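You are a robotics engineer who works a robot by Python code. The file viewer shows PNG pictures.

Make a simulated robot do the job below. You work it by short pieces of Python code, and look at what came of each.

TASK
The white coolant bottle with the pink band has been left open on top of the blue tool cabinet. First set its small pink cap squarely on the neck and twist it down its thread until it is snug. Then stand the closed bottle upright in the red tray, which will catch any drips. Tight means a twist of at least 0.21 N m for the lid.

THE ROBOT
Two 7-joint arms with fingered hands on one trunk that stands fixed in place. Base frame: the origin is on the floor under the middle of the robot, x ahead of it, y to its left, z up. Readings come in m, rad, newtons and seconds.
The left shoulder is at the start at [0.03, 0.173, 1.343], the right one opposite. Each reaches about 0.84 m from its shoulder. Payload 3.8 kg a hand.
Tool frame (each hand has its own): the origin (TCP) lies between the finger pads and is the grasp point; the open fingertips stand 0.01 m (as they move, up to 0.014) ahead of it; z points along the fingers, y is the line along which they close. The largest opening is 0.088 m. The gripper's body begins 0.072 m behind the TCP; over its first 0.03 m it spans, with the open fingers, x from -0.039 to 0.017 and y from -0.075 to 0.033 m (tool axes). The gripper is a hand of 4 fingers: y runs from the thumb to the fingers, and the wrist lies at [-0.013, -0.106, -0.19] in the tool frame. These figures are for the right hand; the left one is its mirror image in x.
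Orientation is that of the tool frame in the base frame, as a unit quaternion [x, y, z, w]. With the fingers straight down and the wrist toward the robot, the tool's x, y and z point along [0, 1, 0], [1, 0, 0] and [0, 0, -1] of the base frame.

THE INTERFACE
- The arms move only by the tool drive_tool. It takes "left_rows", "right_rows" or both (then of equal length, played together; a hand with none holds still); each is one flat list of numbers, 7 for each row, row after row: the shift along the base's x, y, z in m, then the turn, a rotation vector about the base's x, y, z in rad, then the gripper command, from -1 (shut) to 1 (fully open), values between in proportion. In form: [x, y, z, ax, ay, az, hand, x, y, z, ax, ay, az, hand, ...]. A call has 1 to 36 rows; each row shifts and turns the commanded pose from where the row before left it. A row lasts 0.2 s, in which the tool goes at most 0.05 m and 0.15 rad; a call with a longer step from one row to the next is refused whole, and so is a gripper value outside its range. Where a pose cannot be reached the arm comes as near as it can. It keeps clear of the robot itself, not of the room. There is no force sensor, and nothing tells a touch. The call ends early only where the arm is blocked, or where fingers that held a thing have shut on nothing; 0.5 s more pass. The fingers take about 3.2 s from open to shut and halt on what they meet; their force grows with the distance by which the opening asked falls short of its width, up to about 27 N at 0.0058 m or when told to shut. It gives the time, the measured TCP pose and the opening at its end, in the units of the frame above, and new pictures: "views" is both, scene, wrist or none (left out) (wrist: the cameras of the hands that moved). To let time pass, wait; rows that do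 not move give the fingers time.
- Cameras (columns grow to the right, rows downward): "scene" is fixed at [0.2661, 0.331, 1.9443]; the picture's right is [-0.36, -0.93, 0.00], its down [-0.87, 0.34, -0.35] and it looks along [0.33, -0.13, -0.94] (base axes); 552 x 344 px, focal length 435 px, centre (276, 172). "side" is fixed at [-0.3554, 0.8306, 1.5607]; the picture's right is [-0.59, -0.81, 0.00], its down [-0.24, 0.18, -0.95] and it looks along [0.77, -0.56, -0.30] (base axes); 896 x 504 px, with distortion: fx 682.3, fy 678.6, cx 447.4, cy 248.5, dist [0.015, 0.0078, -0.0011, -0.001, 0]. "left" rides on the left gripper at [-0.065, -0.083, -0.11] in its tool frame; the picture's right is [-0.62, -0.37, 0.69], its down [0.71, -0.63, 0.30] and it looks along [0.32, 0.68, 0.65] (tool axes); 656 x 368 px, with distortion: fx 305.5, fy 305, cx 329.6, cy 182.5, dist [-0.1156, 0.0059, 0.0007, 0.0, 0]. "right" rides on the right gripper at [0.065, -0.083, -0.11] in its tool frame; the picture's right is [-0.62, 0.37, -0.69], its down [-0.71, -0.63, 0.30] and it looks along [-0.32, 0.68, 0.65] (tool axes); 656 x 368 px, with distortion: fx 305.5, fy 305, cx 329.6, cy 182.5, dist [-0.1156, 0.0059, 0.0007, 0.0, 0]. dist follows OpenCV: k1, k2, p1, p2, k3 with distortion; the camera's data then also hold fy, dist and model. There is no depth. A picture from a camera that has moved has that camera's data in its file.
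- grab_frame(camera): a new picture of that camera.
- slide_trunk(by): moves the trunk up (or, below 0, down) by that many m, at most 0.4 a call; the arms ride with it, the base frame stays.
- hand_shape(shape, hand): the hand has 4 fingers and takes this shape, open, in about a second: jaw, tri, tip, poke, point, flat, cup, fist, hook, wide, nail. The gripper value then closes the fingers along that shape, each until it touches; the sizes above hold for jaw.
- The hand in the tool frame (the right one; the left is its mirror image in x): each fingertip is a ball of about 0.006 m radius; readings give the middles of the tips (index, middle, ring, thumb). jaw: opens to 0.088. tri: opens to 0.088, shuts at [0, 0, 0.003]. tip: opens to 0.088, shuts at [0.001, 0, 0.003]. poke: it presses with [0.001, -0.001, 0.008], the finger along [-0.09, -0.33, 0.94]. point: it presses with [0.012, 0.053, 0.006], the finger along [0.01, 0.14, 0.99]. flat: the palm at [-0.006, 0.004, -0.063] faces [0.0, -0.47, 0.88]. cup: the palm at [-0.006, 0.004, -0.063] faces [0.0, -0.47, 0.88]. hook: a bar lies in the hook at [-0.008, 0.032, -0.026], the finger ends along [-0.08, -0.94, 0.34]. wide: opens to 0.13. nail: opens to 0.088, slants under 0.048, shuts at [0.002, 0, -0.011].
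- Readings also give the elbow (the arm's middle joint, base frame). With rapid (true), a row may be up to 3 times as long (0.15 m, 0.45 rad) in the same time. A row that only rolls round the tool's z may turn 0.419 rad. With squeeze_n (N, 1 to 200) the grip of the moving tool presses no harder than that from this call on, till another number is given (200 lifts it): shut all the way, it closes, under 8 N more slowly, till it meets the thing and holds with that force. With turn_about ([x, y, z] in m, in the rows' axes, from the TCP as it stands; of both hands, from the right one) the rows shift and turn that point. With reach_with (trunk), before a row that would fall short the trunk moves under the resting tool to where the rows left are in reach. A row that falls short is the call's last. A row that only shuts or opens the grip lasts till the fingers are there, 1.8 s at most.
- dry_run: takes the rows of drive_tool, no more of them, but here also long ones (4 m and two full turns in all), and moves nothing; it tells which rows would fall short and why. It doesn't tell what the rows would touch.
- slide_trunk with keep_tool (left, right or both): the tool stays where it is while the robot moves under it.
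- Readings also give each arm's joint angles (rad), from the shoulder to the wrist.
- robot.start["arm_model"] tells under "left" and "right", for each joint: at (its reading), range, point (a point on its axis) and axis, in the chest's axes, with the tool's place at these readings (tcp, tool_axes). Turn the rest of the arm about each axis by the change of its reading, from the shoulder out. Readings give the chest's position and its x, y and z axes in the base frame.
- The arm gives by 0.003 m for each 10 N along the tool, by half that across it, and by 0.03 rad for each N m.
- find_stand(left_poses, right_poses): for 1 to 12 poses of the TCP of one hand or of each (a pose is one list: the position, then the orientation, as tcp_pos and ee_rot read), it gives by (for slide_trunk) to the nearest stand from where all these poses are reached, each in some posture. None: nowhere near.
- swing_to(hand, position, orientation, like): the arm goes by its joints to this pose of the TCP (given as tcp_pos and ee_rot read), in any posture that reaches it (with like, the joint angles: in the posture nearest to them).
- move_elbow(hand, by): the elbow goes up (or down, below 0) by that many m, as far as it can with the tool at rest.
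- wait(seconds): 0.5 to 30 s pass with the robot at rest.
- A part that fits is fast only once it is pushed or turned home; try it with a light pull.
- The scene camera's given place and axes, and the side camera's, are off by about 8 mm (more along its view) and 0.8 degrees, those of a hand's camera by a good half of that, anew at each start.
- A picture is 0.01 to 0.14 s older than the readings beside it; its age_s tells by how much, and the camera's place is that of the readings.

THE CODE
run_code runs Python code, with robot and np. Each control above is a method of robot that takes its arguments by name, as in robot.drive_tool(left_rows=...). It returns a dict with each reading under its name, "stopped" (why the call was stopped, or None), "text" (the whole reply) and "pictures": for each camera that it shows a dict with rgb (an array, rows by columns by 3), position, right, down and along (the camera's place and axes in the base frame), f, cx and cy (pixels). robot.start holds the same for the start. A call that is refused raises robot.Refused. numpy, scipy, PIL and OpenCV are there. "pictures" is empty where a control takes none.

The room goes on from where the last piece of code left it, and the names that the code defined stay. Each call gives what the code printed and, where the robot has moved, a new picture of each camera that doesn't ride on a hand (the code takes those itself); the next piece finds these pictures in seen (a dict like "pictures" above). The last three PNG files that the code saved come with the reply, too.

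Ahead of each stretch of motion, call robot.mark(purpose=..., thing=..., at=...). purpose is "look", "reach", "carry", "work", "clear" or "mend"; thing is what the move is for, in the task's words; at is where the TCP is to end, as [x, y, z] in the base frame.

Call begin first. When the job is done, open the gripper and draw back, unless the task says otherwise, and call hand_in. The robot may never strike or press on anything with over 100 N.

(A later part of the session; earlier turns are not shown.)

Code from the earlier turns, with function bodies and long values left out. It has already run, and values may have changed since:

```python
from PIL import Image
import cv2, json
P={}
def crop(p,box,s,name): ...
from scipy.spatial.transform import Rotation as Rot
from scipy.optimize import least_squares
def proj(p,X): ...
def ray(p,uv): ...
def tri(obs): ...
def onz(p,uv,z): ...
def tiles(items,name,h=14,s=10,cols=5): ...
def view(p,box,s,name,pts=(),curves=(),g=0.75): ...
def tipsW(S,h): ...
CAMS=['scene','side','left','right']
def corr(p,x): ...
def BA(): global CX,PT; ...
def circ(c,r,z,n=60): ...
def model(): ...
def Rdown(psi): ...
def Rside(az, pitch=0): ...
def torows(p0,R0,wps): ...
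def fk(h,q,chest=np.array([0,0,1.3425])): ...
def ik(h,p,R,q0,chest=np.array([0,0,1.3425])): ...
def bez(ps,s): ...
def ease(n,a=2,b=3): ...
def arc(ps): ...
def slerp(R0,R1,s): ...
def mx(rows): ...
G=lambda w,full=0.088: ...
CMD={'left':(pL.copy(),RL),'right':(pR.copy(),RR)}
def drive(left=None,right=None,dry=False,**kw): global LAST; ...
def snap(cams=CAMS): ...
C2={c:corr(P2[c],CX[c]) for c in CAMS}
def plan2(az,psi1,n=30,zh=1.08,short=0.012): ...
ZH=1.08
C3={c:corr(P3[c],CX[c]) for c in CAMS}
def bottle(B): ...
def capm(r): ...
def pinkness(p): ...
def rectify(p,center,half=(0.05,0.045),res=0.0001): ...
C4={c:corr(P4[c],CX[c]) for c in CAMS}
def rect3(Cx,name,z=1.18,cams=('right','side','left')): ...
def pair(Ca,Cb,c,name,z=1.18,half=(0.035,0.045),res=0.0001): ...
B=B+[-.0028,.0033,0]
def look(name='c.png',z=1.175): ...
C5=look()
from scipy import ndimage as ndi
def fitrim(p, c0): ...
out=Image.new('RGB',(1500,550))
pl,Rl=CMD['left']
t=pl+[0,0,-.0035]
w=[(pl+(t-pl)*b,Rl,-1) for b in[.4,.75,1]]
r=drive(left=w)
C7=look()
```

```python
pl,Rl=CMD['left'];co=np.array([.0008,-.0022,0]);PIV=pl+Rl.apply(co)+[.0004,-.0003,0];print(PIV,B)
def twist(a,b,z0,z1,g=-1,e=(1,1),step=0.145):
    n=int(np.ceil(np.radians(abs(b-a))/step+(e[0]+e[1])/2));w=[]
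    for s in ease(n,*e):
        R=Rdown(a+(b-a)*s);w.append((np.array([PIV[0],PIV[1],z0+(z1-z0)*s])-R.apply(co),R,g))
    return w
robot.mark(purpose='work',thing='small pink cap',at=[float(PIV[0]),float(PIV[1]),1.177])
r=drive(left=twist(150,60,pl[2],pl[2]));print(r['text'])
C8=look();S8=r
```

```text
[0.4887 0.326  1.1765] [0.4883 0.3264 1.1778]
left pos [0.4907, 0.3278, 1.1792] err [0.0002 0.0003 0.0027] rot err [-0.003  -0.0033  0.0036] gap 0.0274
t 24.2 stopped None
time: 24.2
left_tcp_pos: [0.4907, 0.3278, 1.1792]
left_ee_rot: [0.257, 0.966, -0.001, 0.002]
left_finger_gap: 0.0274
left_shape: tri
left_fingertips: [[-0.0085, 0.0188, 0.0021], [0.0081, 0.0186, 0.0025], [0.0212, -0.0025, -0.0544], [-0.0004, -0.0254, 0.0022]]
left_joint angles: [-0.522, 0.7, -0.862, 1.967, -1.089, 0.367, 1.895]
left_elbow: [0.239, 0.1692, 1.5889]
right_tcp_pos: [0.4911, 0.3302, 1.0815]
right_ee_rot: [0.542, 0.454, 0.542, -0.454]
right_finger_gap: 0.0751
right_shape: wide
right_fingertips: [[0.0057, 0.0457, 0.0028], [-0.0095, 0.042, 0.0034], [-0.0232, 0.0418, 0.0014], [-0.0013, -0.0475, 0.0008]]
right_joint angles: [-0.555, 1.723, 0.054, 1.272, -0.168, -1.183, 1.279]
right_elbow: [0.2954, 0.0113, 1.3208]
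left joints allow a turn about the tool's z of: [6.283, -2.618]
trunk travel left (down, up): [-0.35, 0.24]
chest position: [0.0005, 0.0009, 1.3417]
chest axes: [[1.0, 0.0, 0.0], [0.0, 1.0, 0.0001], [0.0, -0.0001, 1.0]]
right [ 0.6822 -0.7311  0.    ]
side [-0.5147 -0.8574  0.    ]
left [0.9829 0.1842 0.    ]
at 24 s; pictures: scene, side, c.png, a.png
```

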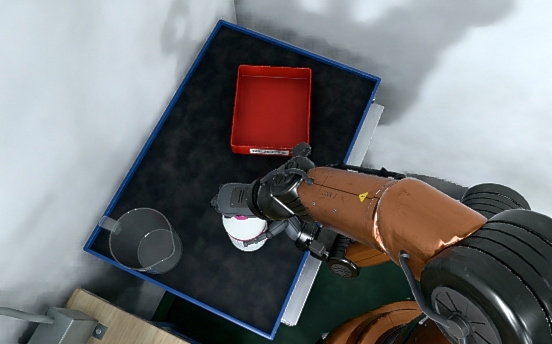

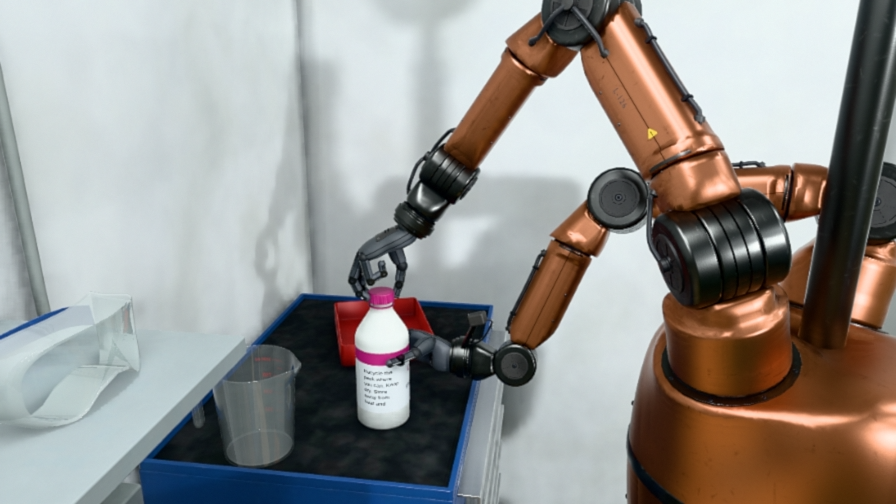

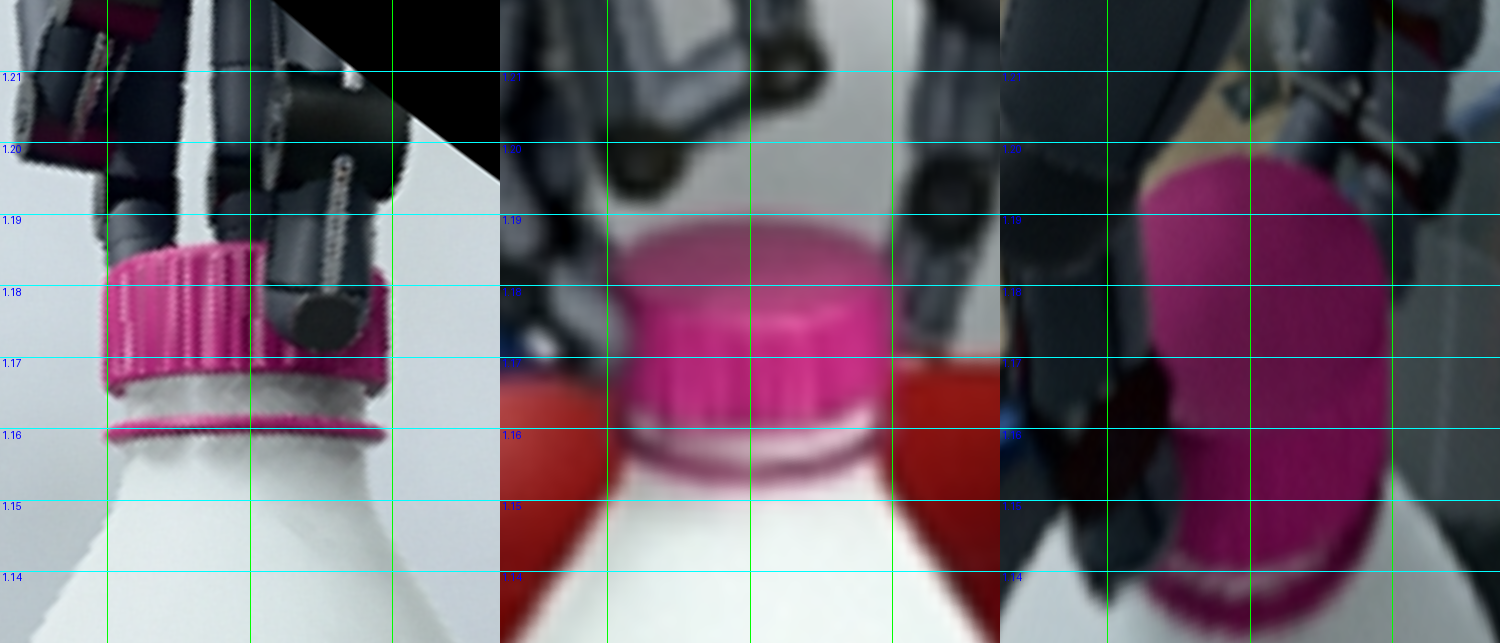

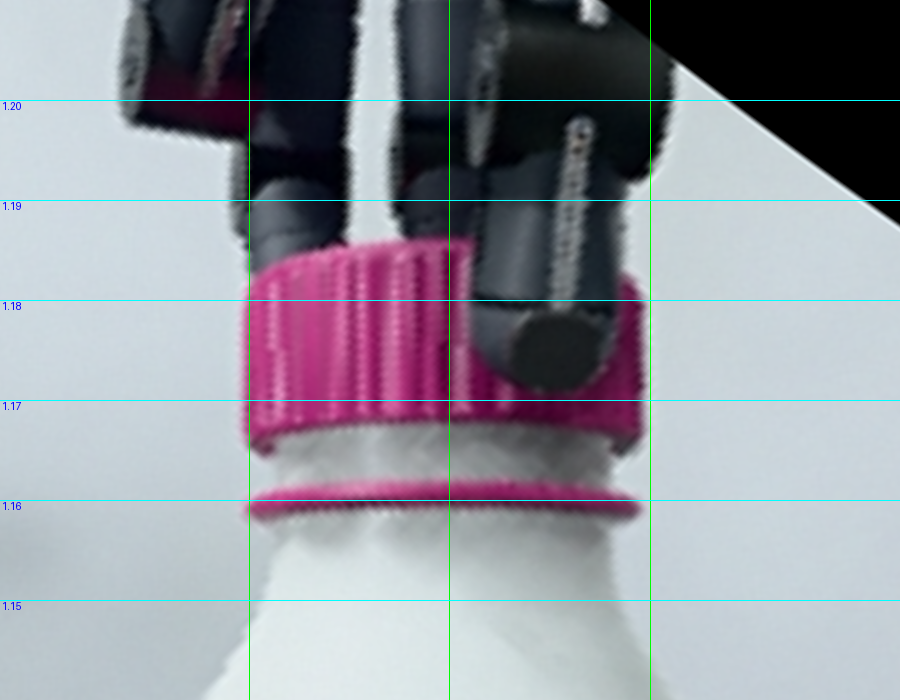

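```python
z=CMD['left'][0][2]
r=drive(left=twist(60,-120,z,z-.0011));print(r['text'])
C9=look();S9=r
view(C9['right'],(0,0,656,368),2,'b.png',g=1)
```

```text
left pos [0.4871, 0.3229, 1.1769] err [ 0.0002 -0.0016  0.0015] rot err [-0.0068 -0.0023  0.0079] gap 0.0282
t 29.3 stopped None
time: 29.3
left_tcp_pos: [0.4871, 0.3229, 1.1769]
left_ee_rot: [0.967, -0.255, 0.002, 0.003]
left_finger_gap: 0.0282
left_shape: tri
left_fingertips: [[-0.006, 0.0192, 0.0037], [0.0078, 0.0185, 0.0036], [0.0212, -0.0025, -0.0544], [-0.0042, -0.0265, 0.0032]]
left_joint angles: [-0.038, 1.093, -1.019, 1.049, -2.328, -1.772, 0.298]
left_elbow: [0.3246, 0.2348, 1.4618]
right_tcp_pos: [0.4913, 0.3303, 1.0814]
right_ee_rot: [0.543, 0.453, 0.544, -0.453]
right_finger_gap: 0.0751
right_shape: wide
right_fingertips: [[0.0046, 0.0449, 0.0039], [-0.0092, 0.0416, 0.0045], [-0.0232, 0.0418, 0.0014], [0.0006, -0.0474, 0.0007]]
right_joint angles: [-0.557, 1.728, 0.056, 1.269, -0.159, -1.185, 1.274]
right_elbow: [0.2958, 0.011, 1.3229]
left joints allow a turn about the tool's z of: [3.491, -5.76]
trunk travel left (down, up): [-0.35, 0.24]
chest position: [0.0003, -0.0006, 1.3439]
chest axes: [[1.0, 0.0, -0.0002], [0.0, 1.0, 0.0001], [0.0002, -0.0001, 1.0]]
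right [ 0.6785 -0.7346  0.    ]
side [-0.5147 -0.8574  0.    ]
left [-0.9807 -0.1954  0.    ]
at 29 s; pictures: scene, side, c.png, a.png, b.png
```

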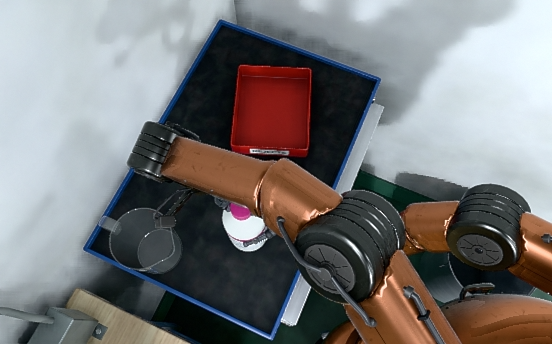

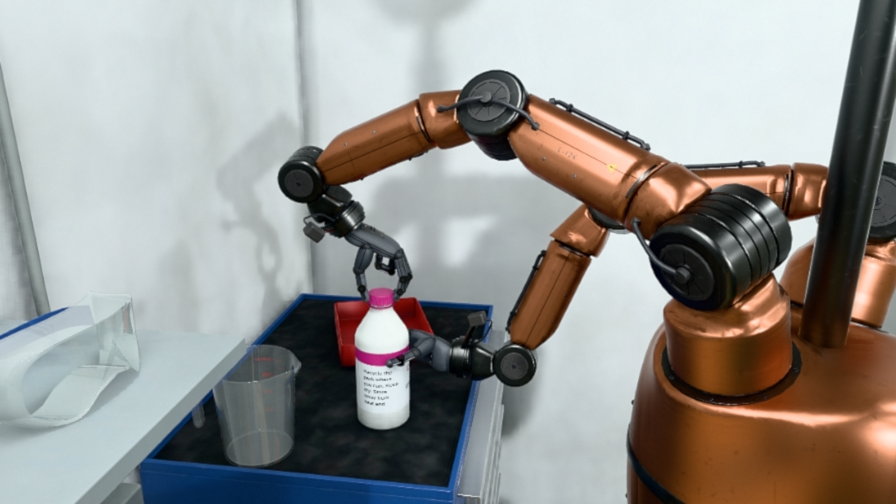

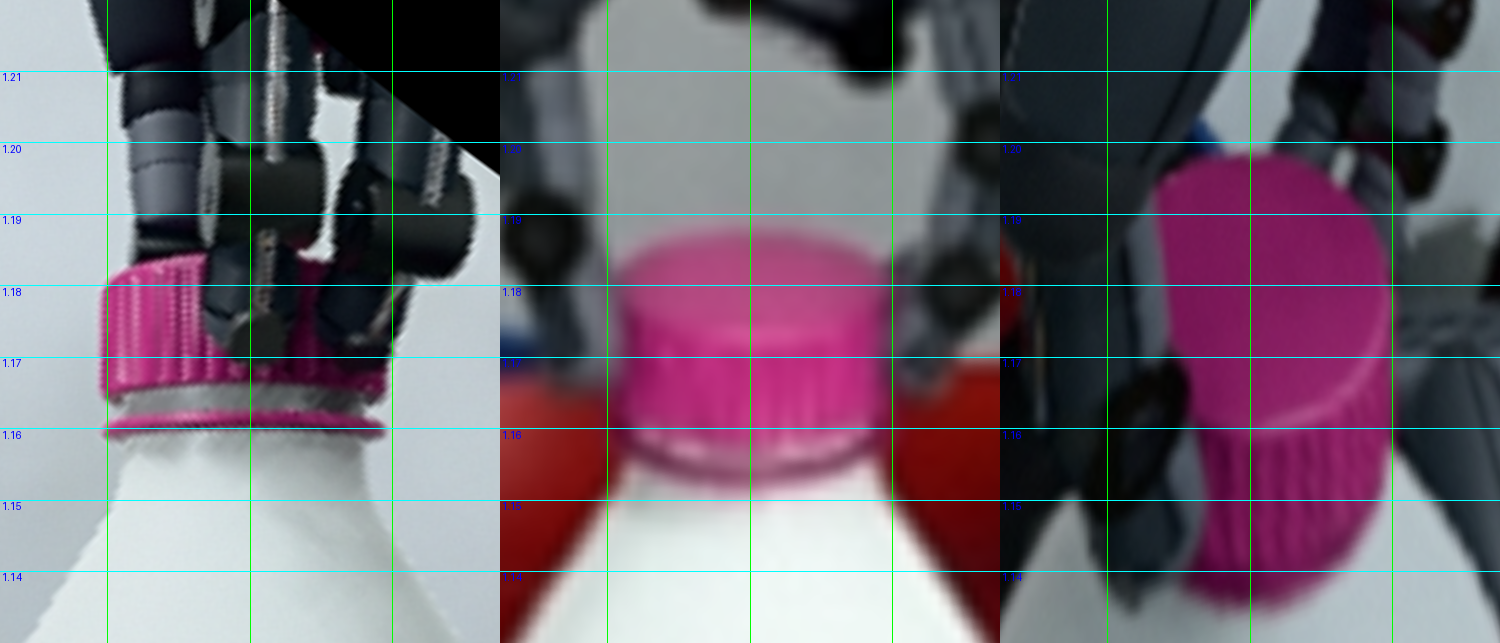

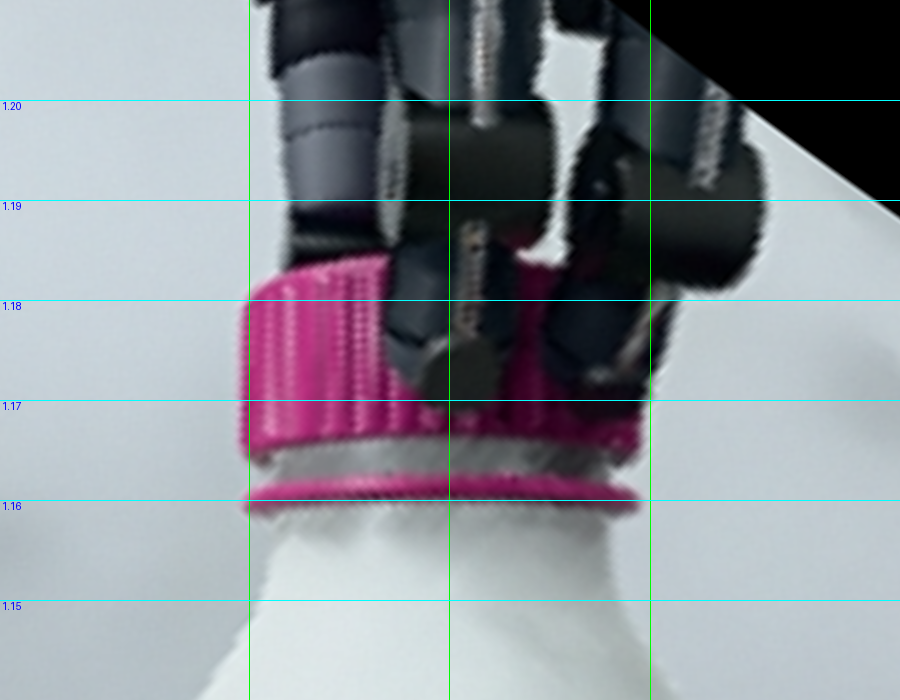

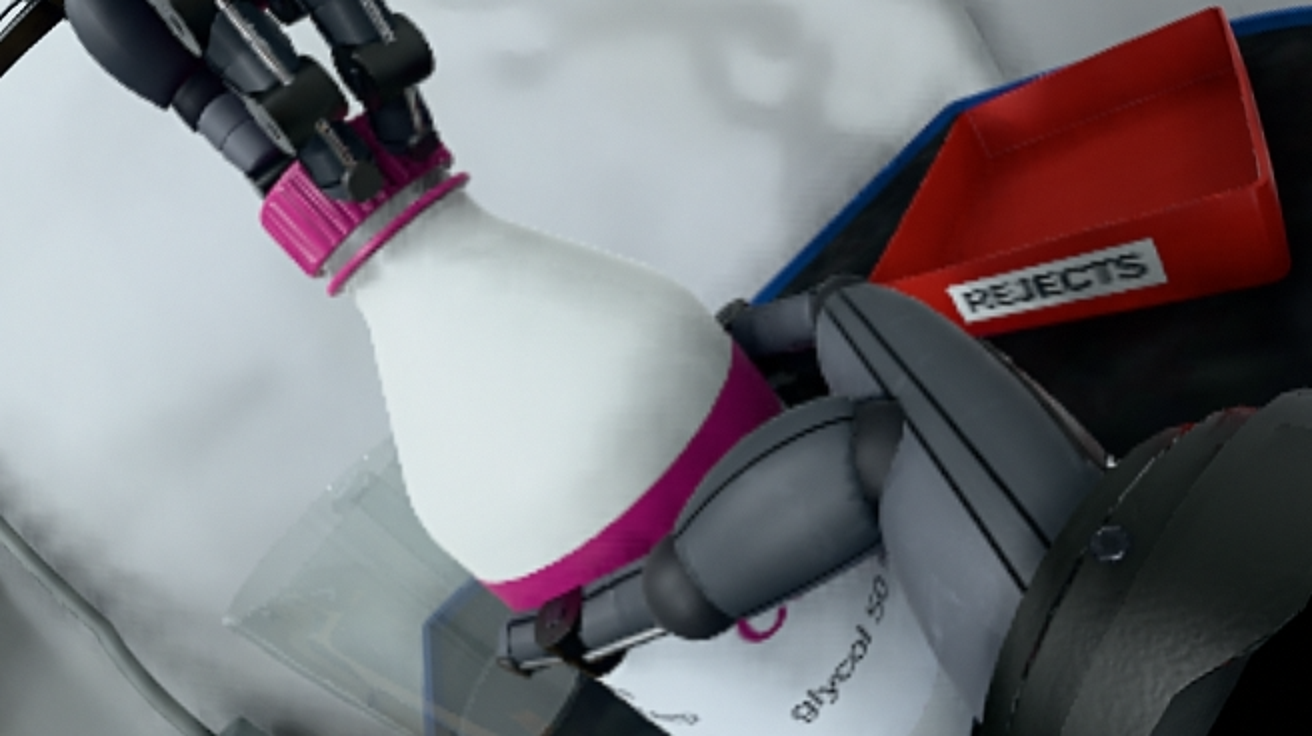

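```python
z=CMD['left'][0][2]
def rep(r):
    print(r['left_fingertips'],r['left_joint angles']);print('right',r['right_tcp_pos'],(Rot.from_quat(r['right_ee_rot'])*CMD['right'][1].inv()).as_rotvec(),r['right_fingertips'])
r=drive(left=twist(-120,-145,z,z-.0002,step=.11));rep(r)
C10=look();S10=r
view(C10['right'],(0,0,656,368),2,'b.png',g=1)
```

```text
left pos [0.4869, 0.3244, 1.1775] err [ 0.0005 -0.001   0.0023] rot err [-0.0009  0.0027  0.0147] gap 0.0276
t 30.8 stopped None
[[-0.0055, 0.0206, 0.0036], [0.0078, 0.0185, 0.0036], [0.0212, -0.0025, -0.0544], [-0.0039, -0.0246, 0.0035]] [-0.049, 1.159, -1.005, 0.909, -2.525, -1.862, 0.009]
right [0.4913, 0.3308, 1.0815] [ 0.0031  0.0007 -0.0167] [[0.0045, 0.0461, 0.0033], [-0.0092, 0.0416, 0.0045], [-0.0232, 0.0418, 0.0014], [-0.0007, -0.0495, 0.001]]
right [ 0.6662 -0.7458  0.    ]
side [-0.5147 -0.8574  0.    ]
left [-0.9697  0.2444  0.    ]
at 31 s; pictures: scene, side, c.png, a.png, b.png
```

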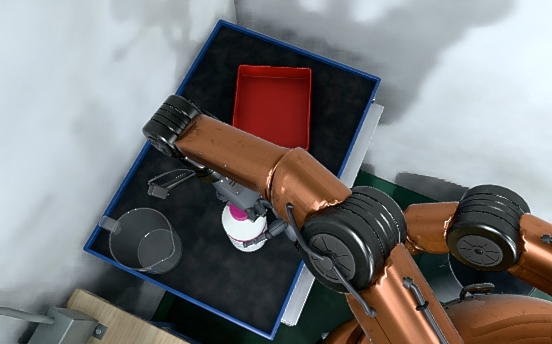

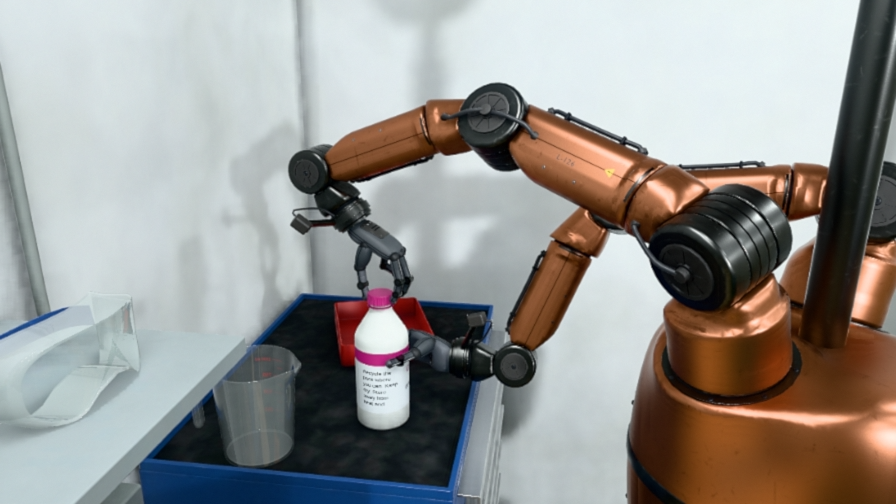

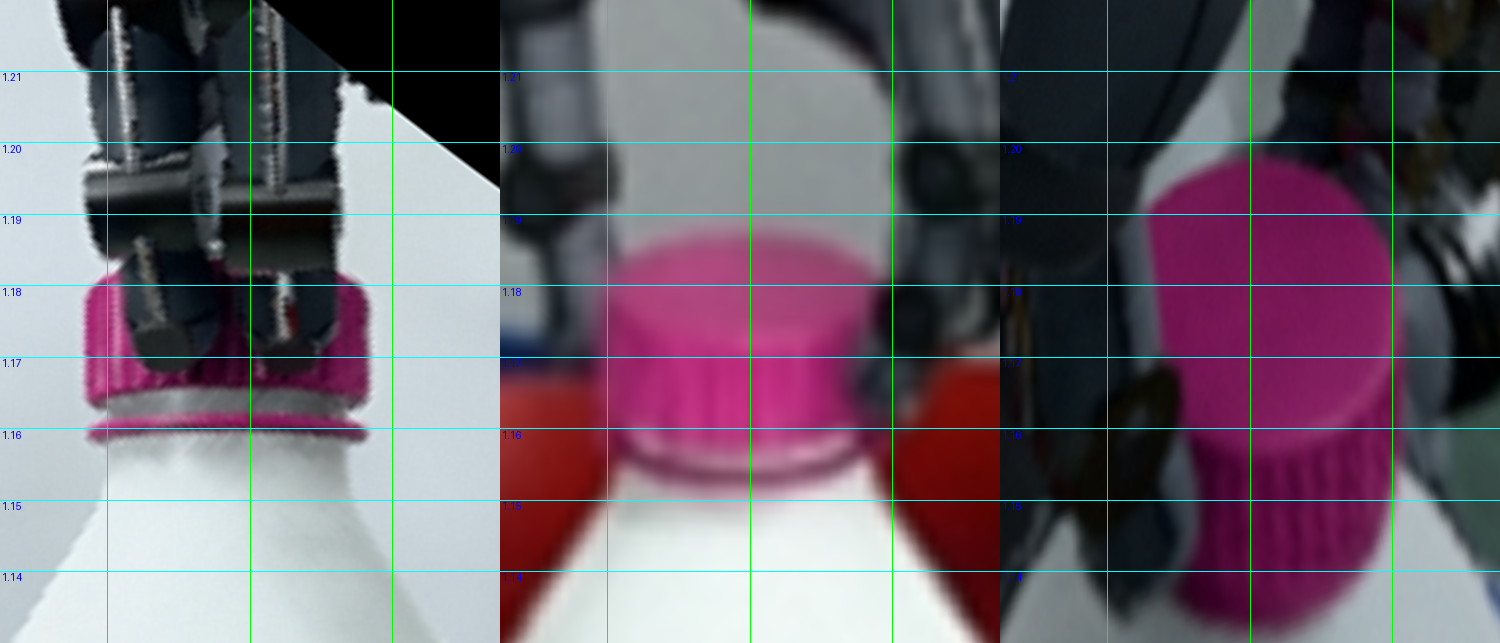

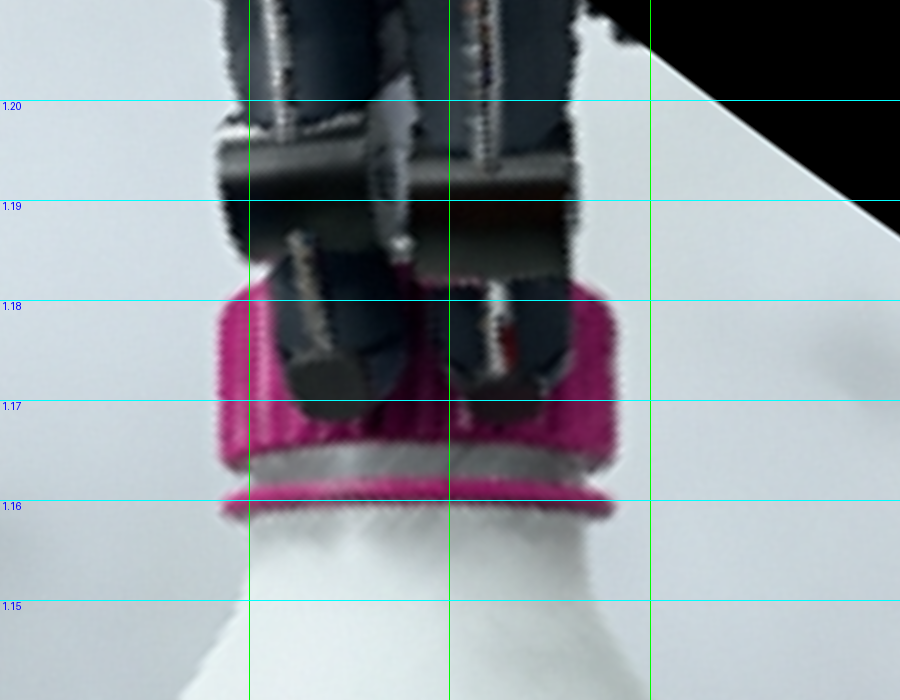

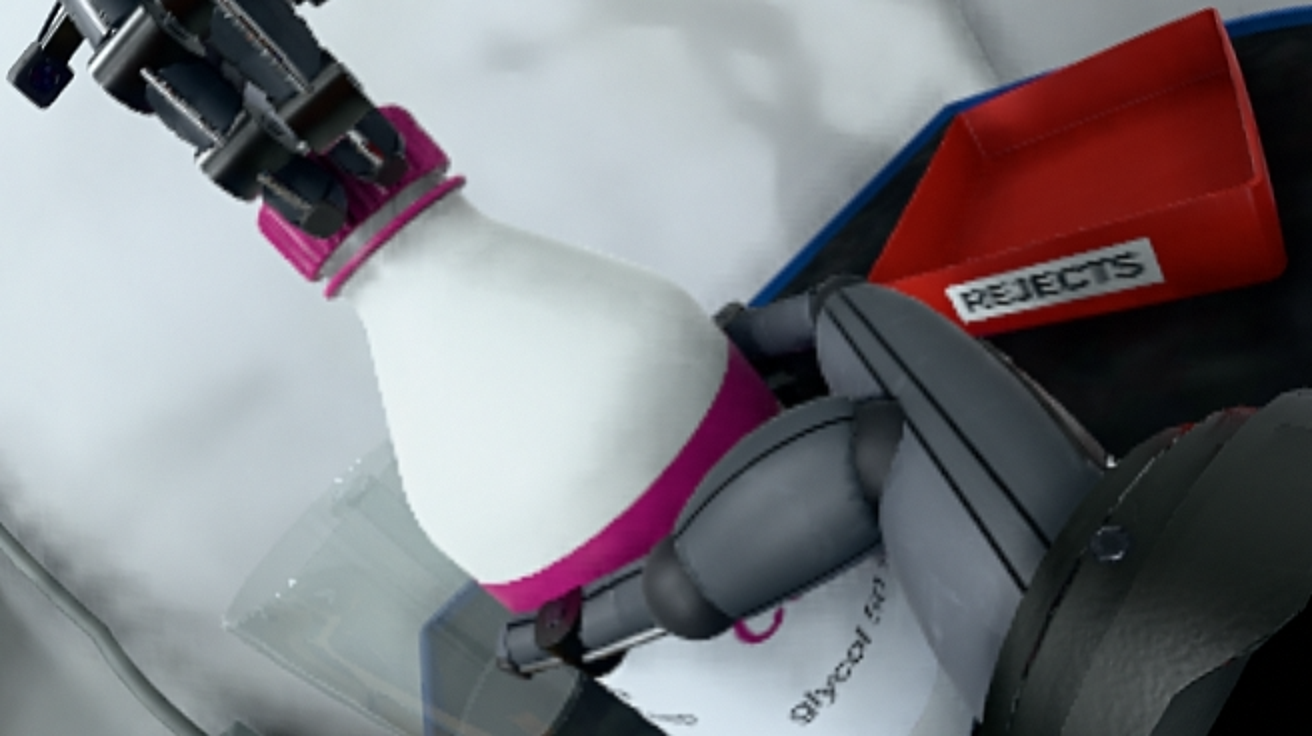

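```python
def bgrot(pa,pb):
    def g(p):
        a=cv2.cvtColor(p['rgb'],cv2.COLOR_RGB2GRAY);return a
    pts=np.array([[611,4],[476,146],[578,120],[585,141],[487,161],[478,51],[634,88],[644,138],[214,311],[510,146],[560,134]],float)
    A=pa['rgb'].astype(np.float32);Bb=pb['rgb'].astype(np.float32);out=[]
    for u,v in pts[1:]:
        u,v=int(u),int(v);T=A[v-8:v+9,u-8:u+9];Sx=Bb[v-16:v+17,u-16:min(u+17,656)]
        m=cv2.matchTemplate(cv2.resize(Sx,None,fx=8,fy=8,interpolation=cv2.INTER_CUBIC),cv2.resize(T,None,fx=8,fy=8,interpolation=cv2.INTER_CUBIC),cv2.TM_CCOEFF_NORMED)
        _,_,_,l=cv2.minMaxLoc(m);d=np.array(l)/8-8
        X=onz(pa,(u,v),0.985);c=CMD['right'][0]
        J=(proj(pa,c+Rot.from_rotvec([0,0,.01]).apply(X-c))[0]-proj(pa,X)[0])/.01
        out.append(d@J/(J@J))
    return np.array(out)
for n,Cx in(('seated',C7),('90',C8),('270',C9),('295',C10)):
    a=bgrot(C4['right'],Cx['right']);print(n,'cw turn of holding hand',np.median(a).round(4),'=> Nm',(np.median(a)/.03).round(2),a.round(3))
out=Image.new('RGB',(1500,550))
for i,Cx in enumerate((C8,C9,C10)):
    view(Cx['left'],(290,195,390,305),5,'f.png',g=.55);out.paste(Image.open('f.png'),(500*i,0))
out.save('f.png')
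```

```text
seated cw turn of holding hand 0.0035 => Nm 0.12 [0.003 0.003 0.004 0.004 0.001 0.003 0.004 0.001 0.006 0.005]
90 cw turn of holding hand 0.0035 => Nm 0.12 [0.003 0.003 0.004 0.004 0.002 0.003 0.002 0.002 0.004 0.004]
270 cw turn of holding hand 0.0083 => Nm 0.28 [0.009 0.008 0.009 0.009 0.01  0.008 0.007 0.008 0.006 0.007]
295 cw turn of holding hand 0.0153 => Nm 0.51 [0.014 0.016 0.016 0.015 0.015 0.017 0.016 0.019 0.013 0.015]
at 31 s; pictures: f.png
```

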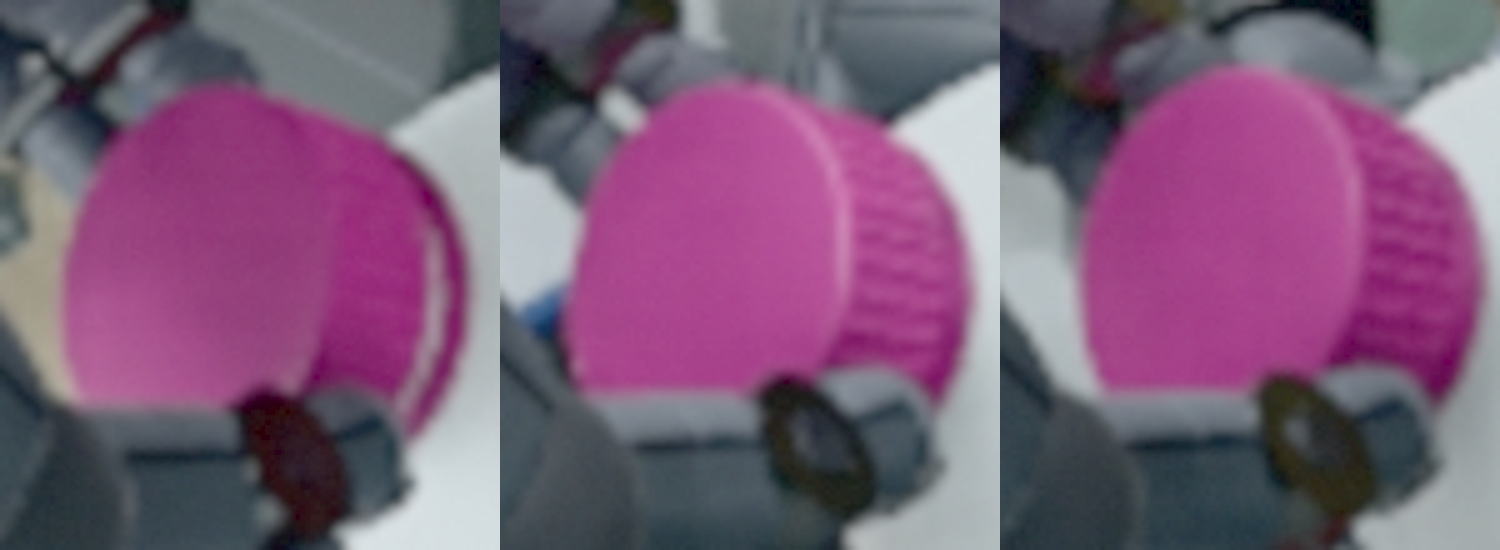

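```python
pl,Rl=CMD['left'];pr,Rr=CMD['right']
park=np.array([0.42,0.44,1.32])
fl=arc([pl,pl+[0,0,.07],pl+[-.01,.02,.12],park])
nl=11;sl=ease(nl,2,3);tl=np.r_[0,0,ease(nl-2,1,2)]
LW=[(pl+[0,0,.001],Rl,G(.066))]+[(fl(s),Rdown(-145+50*t),G(.066)) for s,t in zip(sl,tl)]
for w in LW:print(w[0].round(3))
drive(left=LW,dry=True)
TC=(PT['T1']+PT['T2']+PT['T3']+PT['T4'])/4;print(TC)
for tgt in ([.745,.172],[.735,.176],[.725,.18]):
  for azt in (55,62):
    d=np.array([np.cos(np.radians(azt)),np.sin(np.radians(azt)),0]);e=np.r_[tgt,1.16]+.008*d
    R3=[(pr,Rr,-1)]*len(LW)+[(pr+[0,0,.07],Rr,-1),(e,Rside(azt),-1),(e-[0,0,.015],Rside(azt),-1),(e-[0,0,.078],Rside(azt),-1)]
    a=dict(left_rows=torows(pl,Rl,LW+[LW[-1]]*4),right_rows=torows(pr,Rr,R3));print(tgt,azt,robot.dry_run(**a)['text'].split('\n')[0])
C={c:corr(P[c],CX[c]) for c in CAMS}
print('floor corner T1',tri([(C['right'],(812/4,328/4)),(C['scene'],(241.3,75)),(C4['right'],(992/2,154/2)),(C3['right'],(887/2,205/2))]))
print('rim corner T1',tri([(C['right'],(212.5,68)),(C['scene'],(239.3,65.2)),(C4['right'],(966/2,106/2)),(C3['right'],(869/2,164/2))]))
```

```text
[0.486 0.325 1.176]
[0.486 0.326 1.184]
[0.486 0.327 1.201]
[0.484 0.331 1.226]
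[0.479 0.339 1.25 ]
[0.472 0.352 1.271]
[0.462 0.369 1.287]
[0.451 0.388 1.3  ]
[0.439 0.408 1.31 ]
[0.43  0.424 1.315]
[0.423 0.435 1.319]
[0.42 0.44 1.32]
[(12, np.float64(0.026), np.float64(0.116))] every row is in reach
left fingertips at the last pose, as now bent (base frame): [[0.413, 0.42, 1.318], [0.427, 0.421, 1.318], [0.441, 0.441, 1.376], [0.418, 0.465, 1.318]]
[0.7487 0.1708 1.0039]
[0.745, 0.172] 55 right hand would fall short: row 16 (row 16: the arm is stretched; short by 0.049 m and 0.0 rad; the last pose is in reach with the trunk moved by -0.05 m; with reach_with the robot looks for a place from which the rows are in reach)
[0.745, 0.172] 62 right hand would fall short: row 16 (row 16: the arm is stretched; short by 0.053 m and 0.0 rad; the last pose is in reach with the trunk moved by -0.1 m; with reach_with the robot looks for a place from which the rows are in reach)
[0.735, 0.176] 55 right hand would fall short: row 16 (row 16: joint 2 at its end (1 is at the shoulder); short by 0.031 m and 0.0 rad; the last pose is in reach with the trunk moved by -0.05 m; with reach_with the robot looks for a place from which the rows are in reach)
[0.735, 0.176] 62 right hand would fall short: row 16 (row 16: the arm is stretched; short by 0.035 m and 0.0 rad; the last pose is in reach with the trunk moved by -0.05 m; with reach_with the robot looks for a place from which the rows are in reach)
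[0.725, 0.18] 55 right hand would fall short: row 16 (row 16: joint 2 at its end (1 is at the shoulder); short by 0.016 m and 0.0 rad; the last pose is in reach with the trunk moved by -0.05 m; with reach_with the robot looks for a place from which the rows are in reach)
[0.725, 0.18] 62 right hand would fall short: row 16 (row 16: joint 2 at its end (1 is at the shoulder); short by 0.018 m and 0.0 rad; the last pose is in reach with the trunk moved by -0.05 m; with reach_with the robot looks for a place from which the rows are in reach)
floor corner T1 (array([0.8794, 0.2065, 0.9636]), [array([-0.3, -2.2]), array([-0. ,  0.6]), array([1.8, 0.2]), array([ 1. , -0.8])])
rim corner T1 (array([0.885 , 0.2064, 1.0029]), [array([0.3, 0.2]), array([-0.1, -0. ]), array([2.2, 1.2]), array([-2.2, -0.8])])
at 31 s; pictures: scene, side
```

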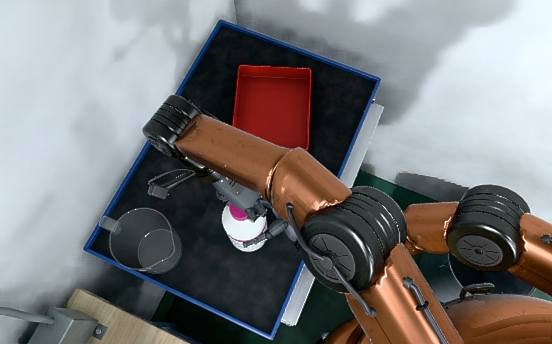

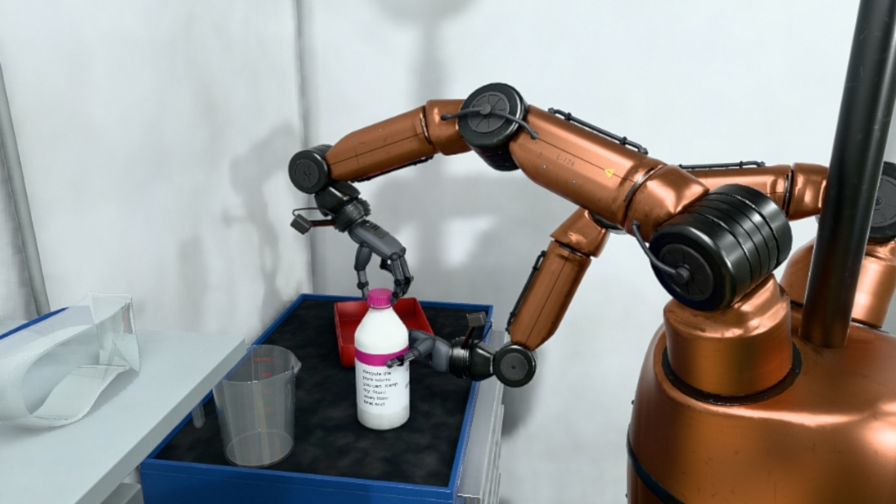

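```python
LW[0]=(pl,Rl,G(.066))
robot.mark(purpose='clear',thing='small pink cap',at=[float(v) for v in park])
r=drive(left=LW);rep(r);print(r['right_finger_gap'],r['chest position'])
C11=look();S11=r
view(C11['right'],(0,0,656,368),2,'b.png',g=1)
a=bgrot(C4['right'],C11['right']);print(np.median(a))
```

```text
left pos [0.4202, 0.4384, 1.3207] err [ 0.0002 -0.0016  0.0007] rot err [ 0.0001  0.002  -0.0028] gap 0.0667
t 34.5 stopped None
[[-0.0067, 0.0389, 0.0042], [0.0064, 0.039, 0.0034], [0.0213, -0.0057, -0.0465], [0.0002, -0.0402, 0.0033]] [0.11, 0.799, -1.164, 0.993, -2.293, -1.993, 0.527]
right [0.4915, 0.3305, 1.0813] [-0.0032 -0.0027 -0.0006] [[0.0045, 0.0449, 0.0043], [-0.0091, 0.0409, 0.0036], [-0.0232, 0.0418, 0.0014], [-0.0007, -0.0495, 0.001]]
0.0756 [0.0005, -0.0003, 1.3439]
right [ 0.6798 -0.7334  0.    ]
side [-0.5147 -0.8574  0.    ]
left [-0.8407 -0.5415  0.    ]
-0.0005099433045174323
at 34 s; pictures: scene, side, c.png, a.png, b.png
```

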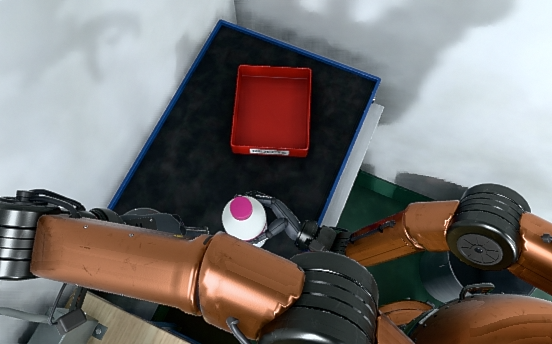

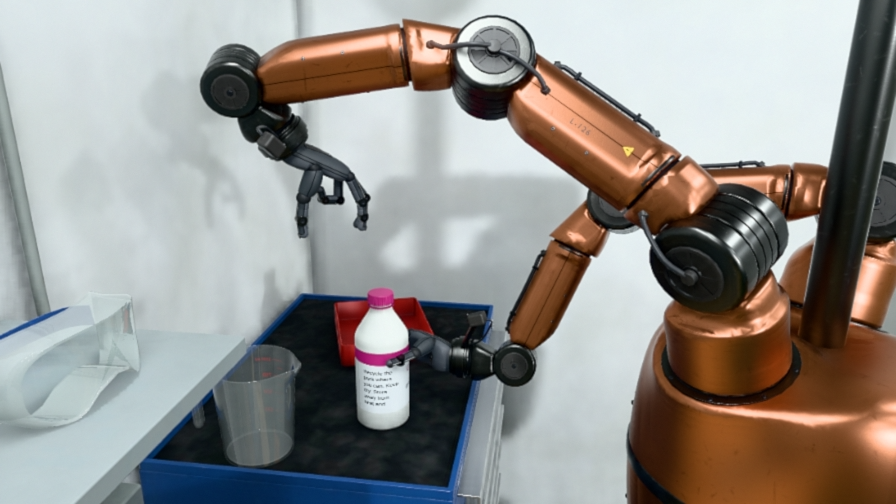

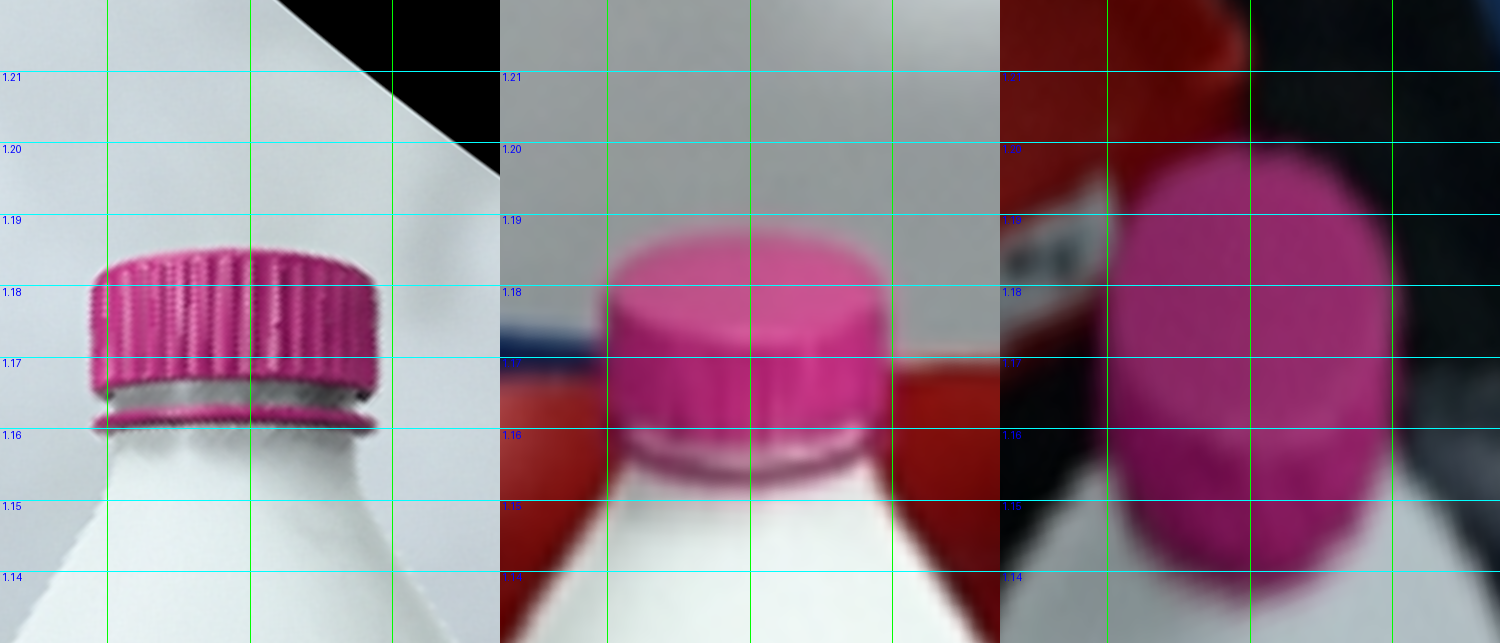

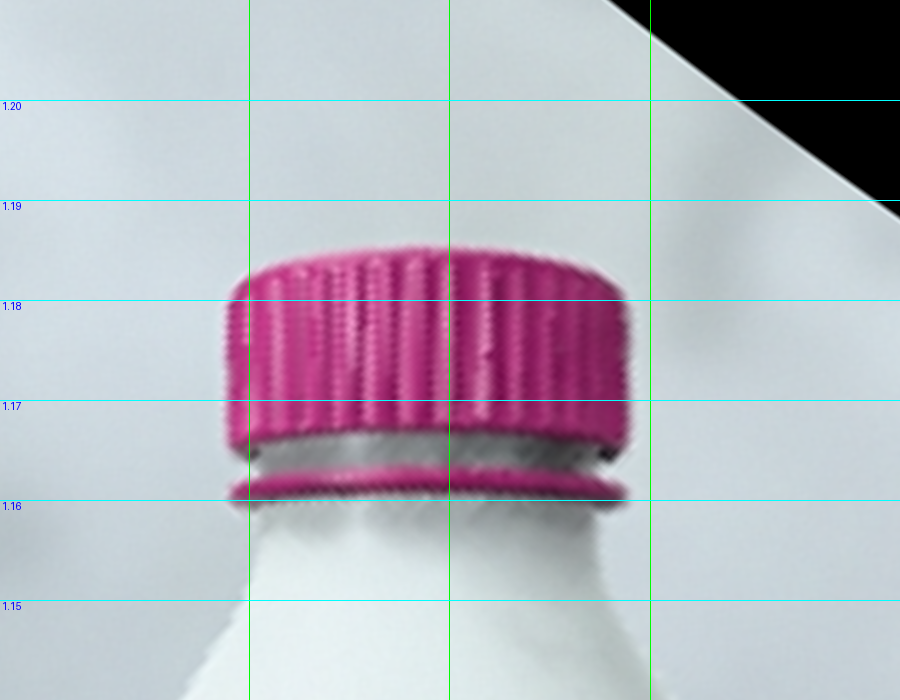

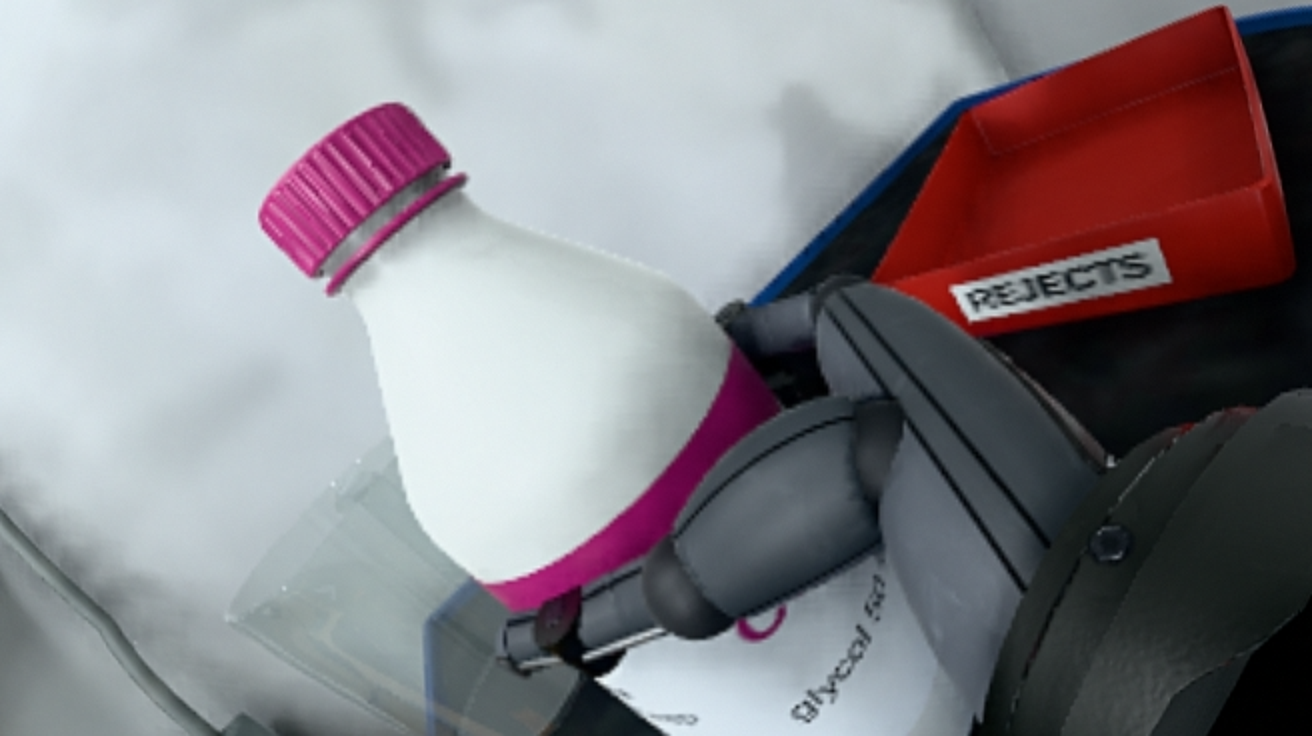

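```python
pr,Rr=CMD['right'];AZT=58
dT=np.array([np.cos(np.radians(AZT)),np.sin(np.radians(AZT)),0])
bo=Rr.inv().apply(np.r_[B[:2],ZH]-pr);print(bo)
eT=np.array([.738,.175,1.084])-Rside(AZT).apply(bo);print(eT)
robot.mark(purpose='carry',thing='closed coolant bottle',at=[float(v) for v in eT])
w=[(pr+np.array([0,0,.045])*s,Rr,-1) for s in ease(5,2,1)]
r=drive(right=w);rep(r)
P12=snap();C12={c:corr(P12[c],CX[c]) for c in CAMS}
view(C12['right'],(0,0,656,368),2,'b.png',g=1)
view(C12['side'],(320,240,470,440),6,'a.png',curves=[proj(C12['side'],m+[0,0,.045]) for m in bottle(B)])
```

```text
[-0.     -0.0027 -0.0044]
[0.7427 0.1773 1.084 ]
right pos [0.4924, 0.3311, 1.125] err [0.0006 0.0008 0.    ] rot err [ 0.0032  0.0027 -0.0006] gap 0.0756
t 36.5 stopped None
[[-0.0067, 0.0389, 0.0042], [0.0064, 0.039, 0.0034], [0.0213, -0.0057, -0.0465], [0.0002, -0.0402, 0.0033]] [0.112, 0.799, -1.164, 0.991, -2.293, -1.995, 0.525]
right [0.4924, 0.3311, 1.125] [ 0.0032  0.0027 -0.0006] [[0.0035, 0.0451, 0.0037], [-0.0098, 0.042, 0.0046], [-0.0232, 0.0418, 0.0014], [-0.0007, -0.0495, 0.001]]
at 37 s; pictures: scene, side, b.png, a.png
```

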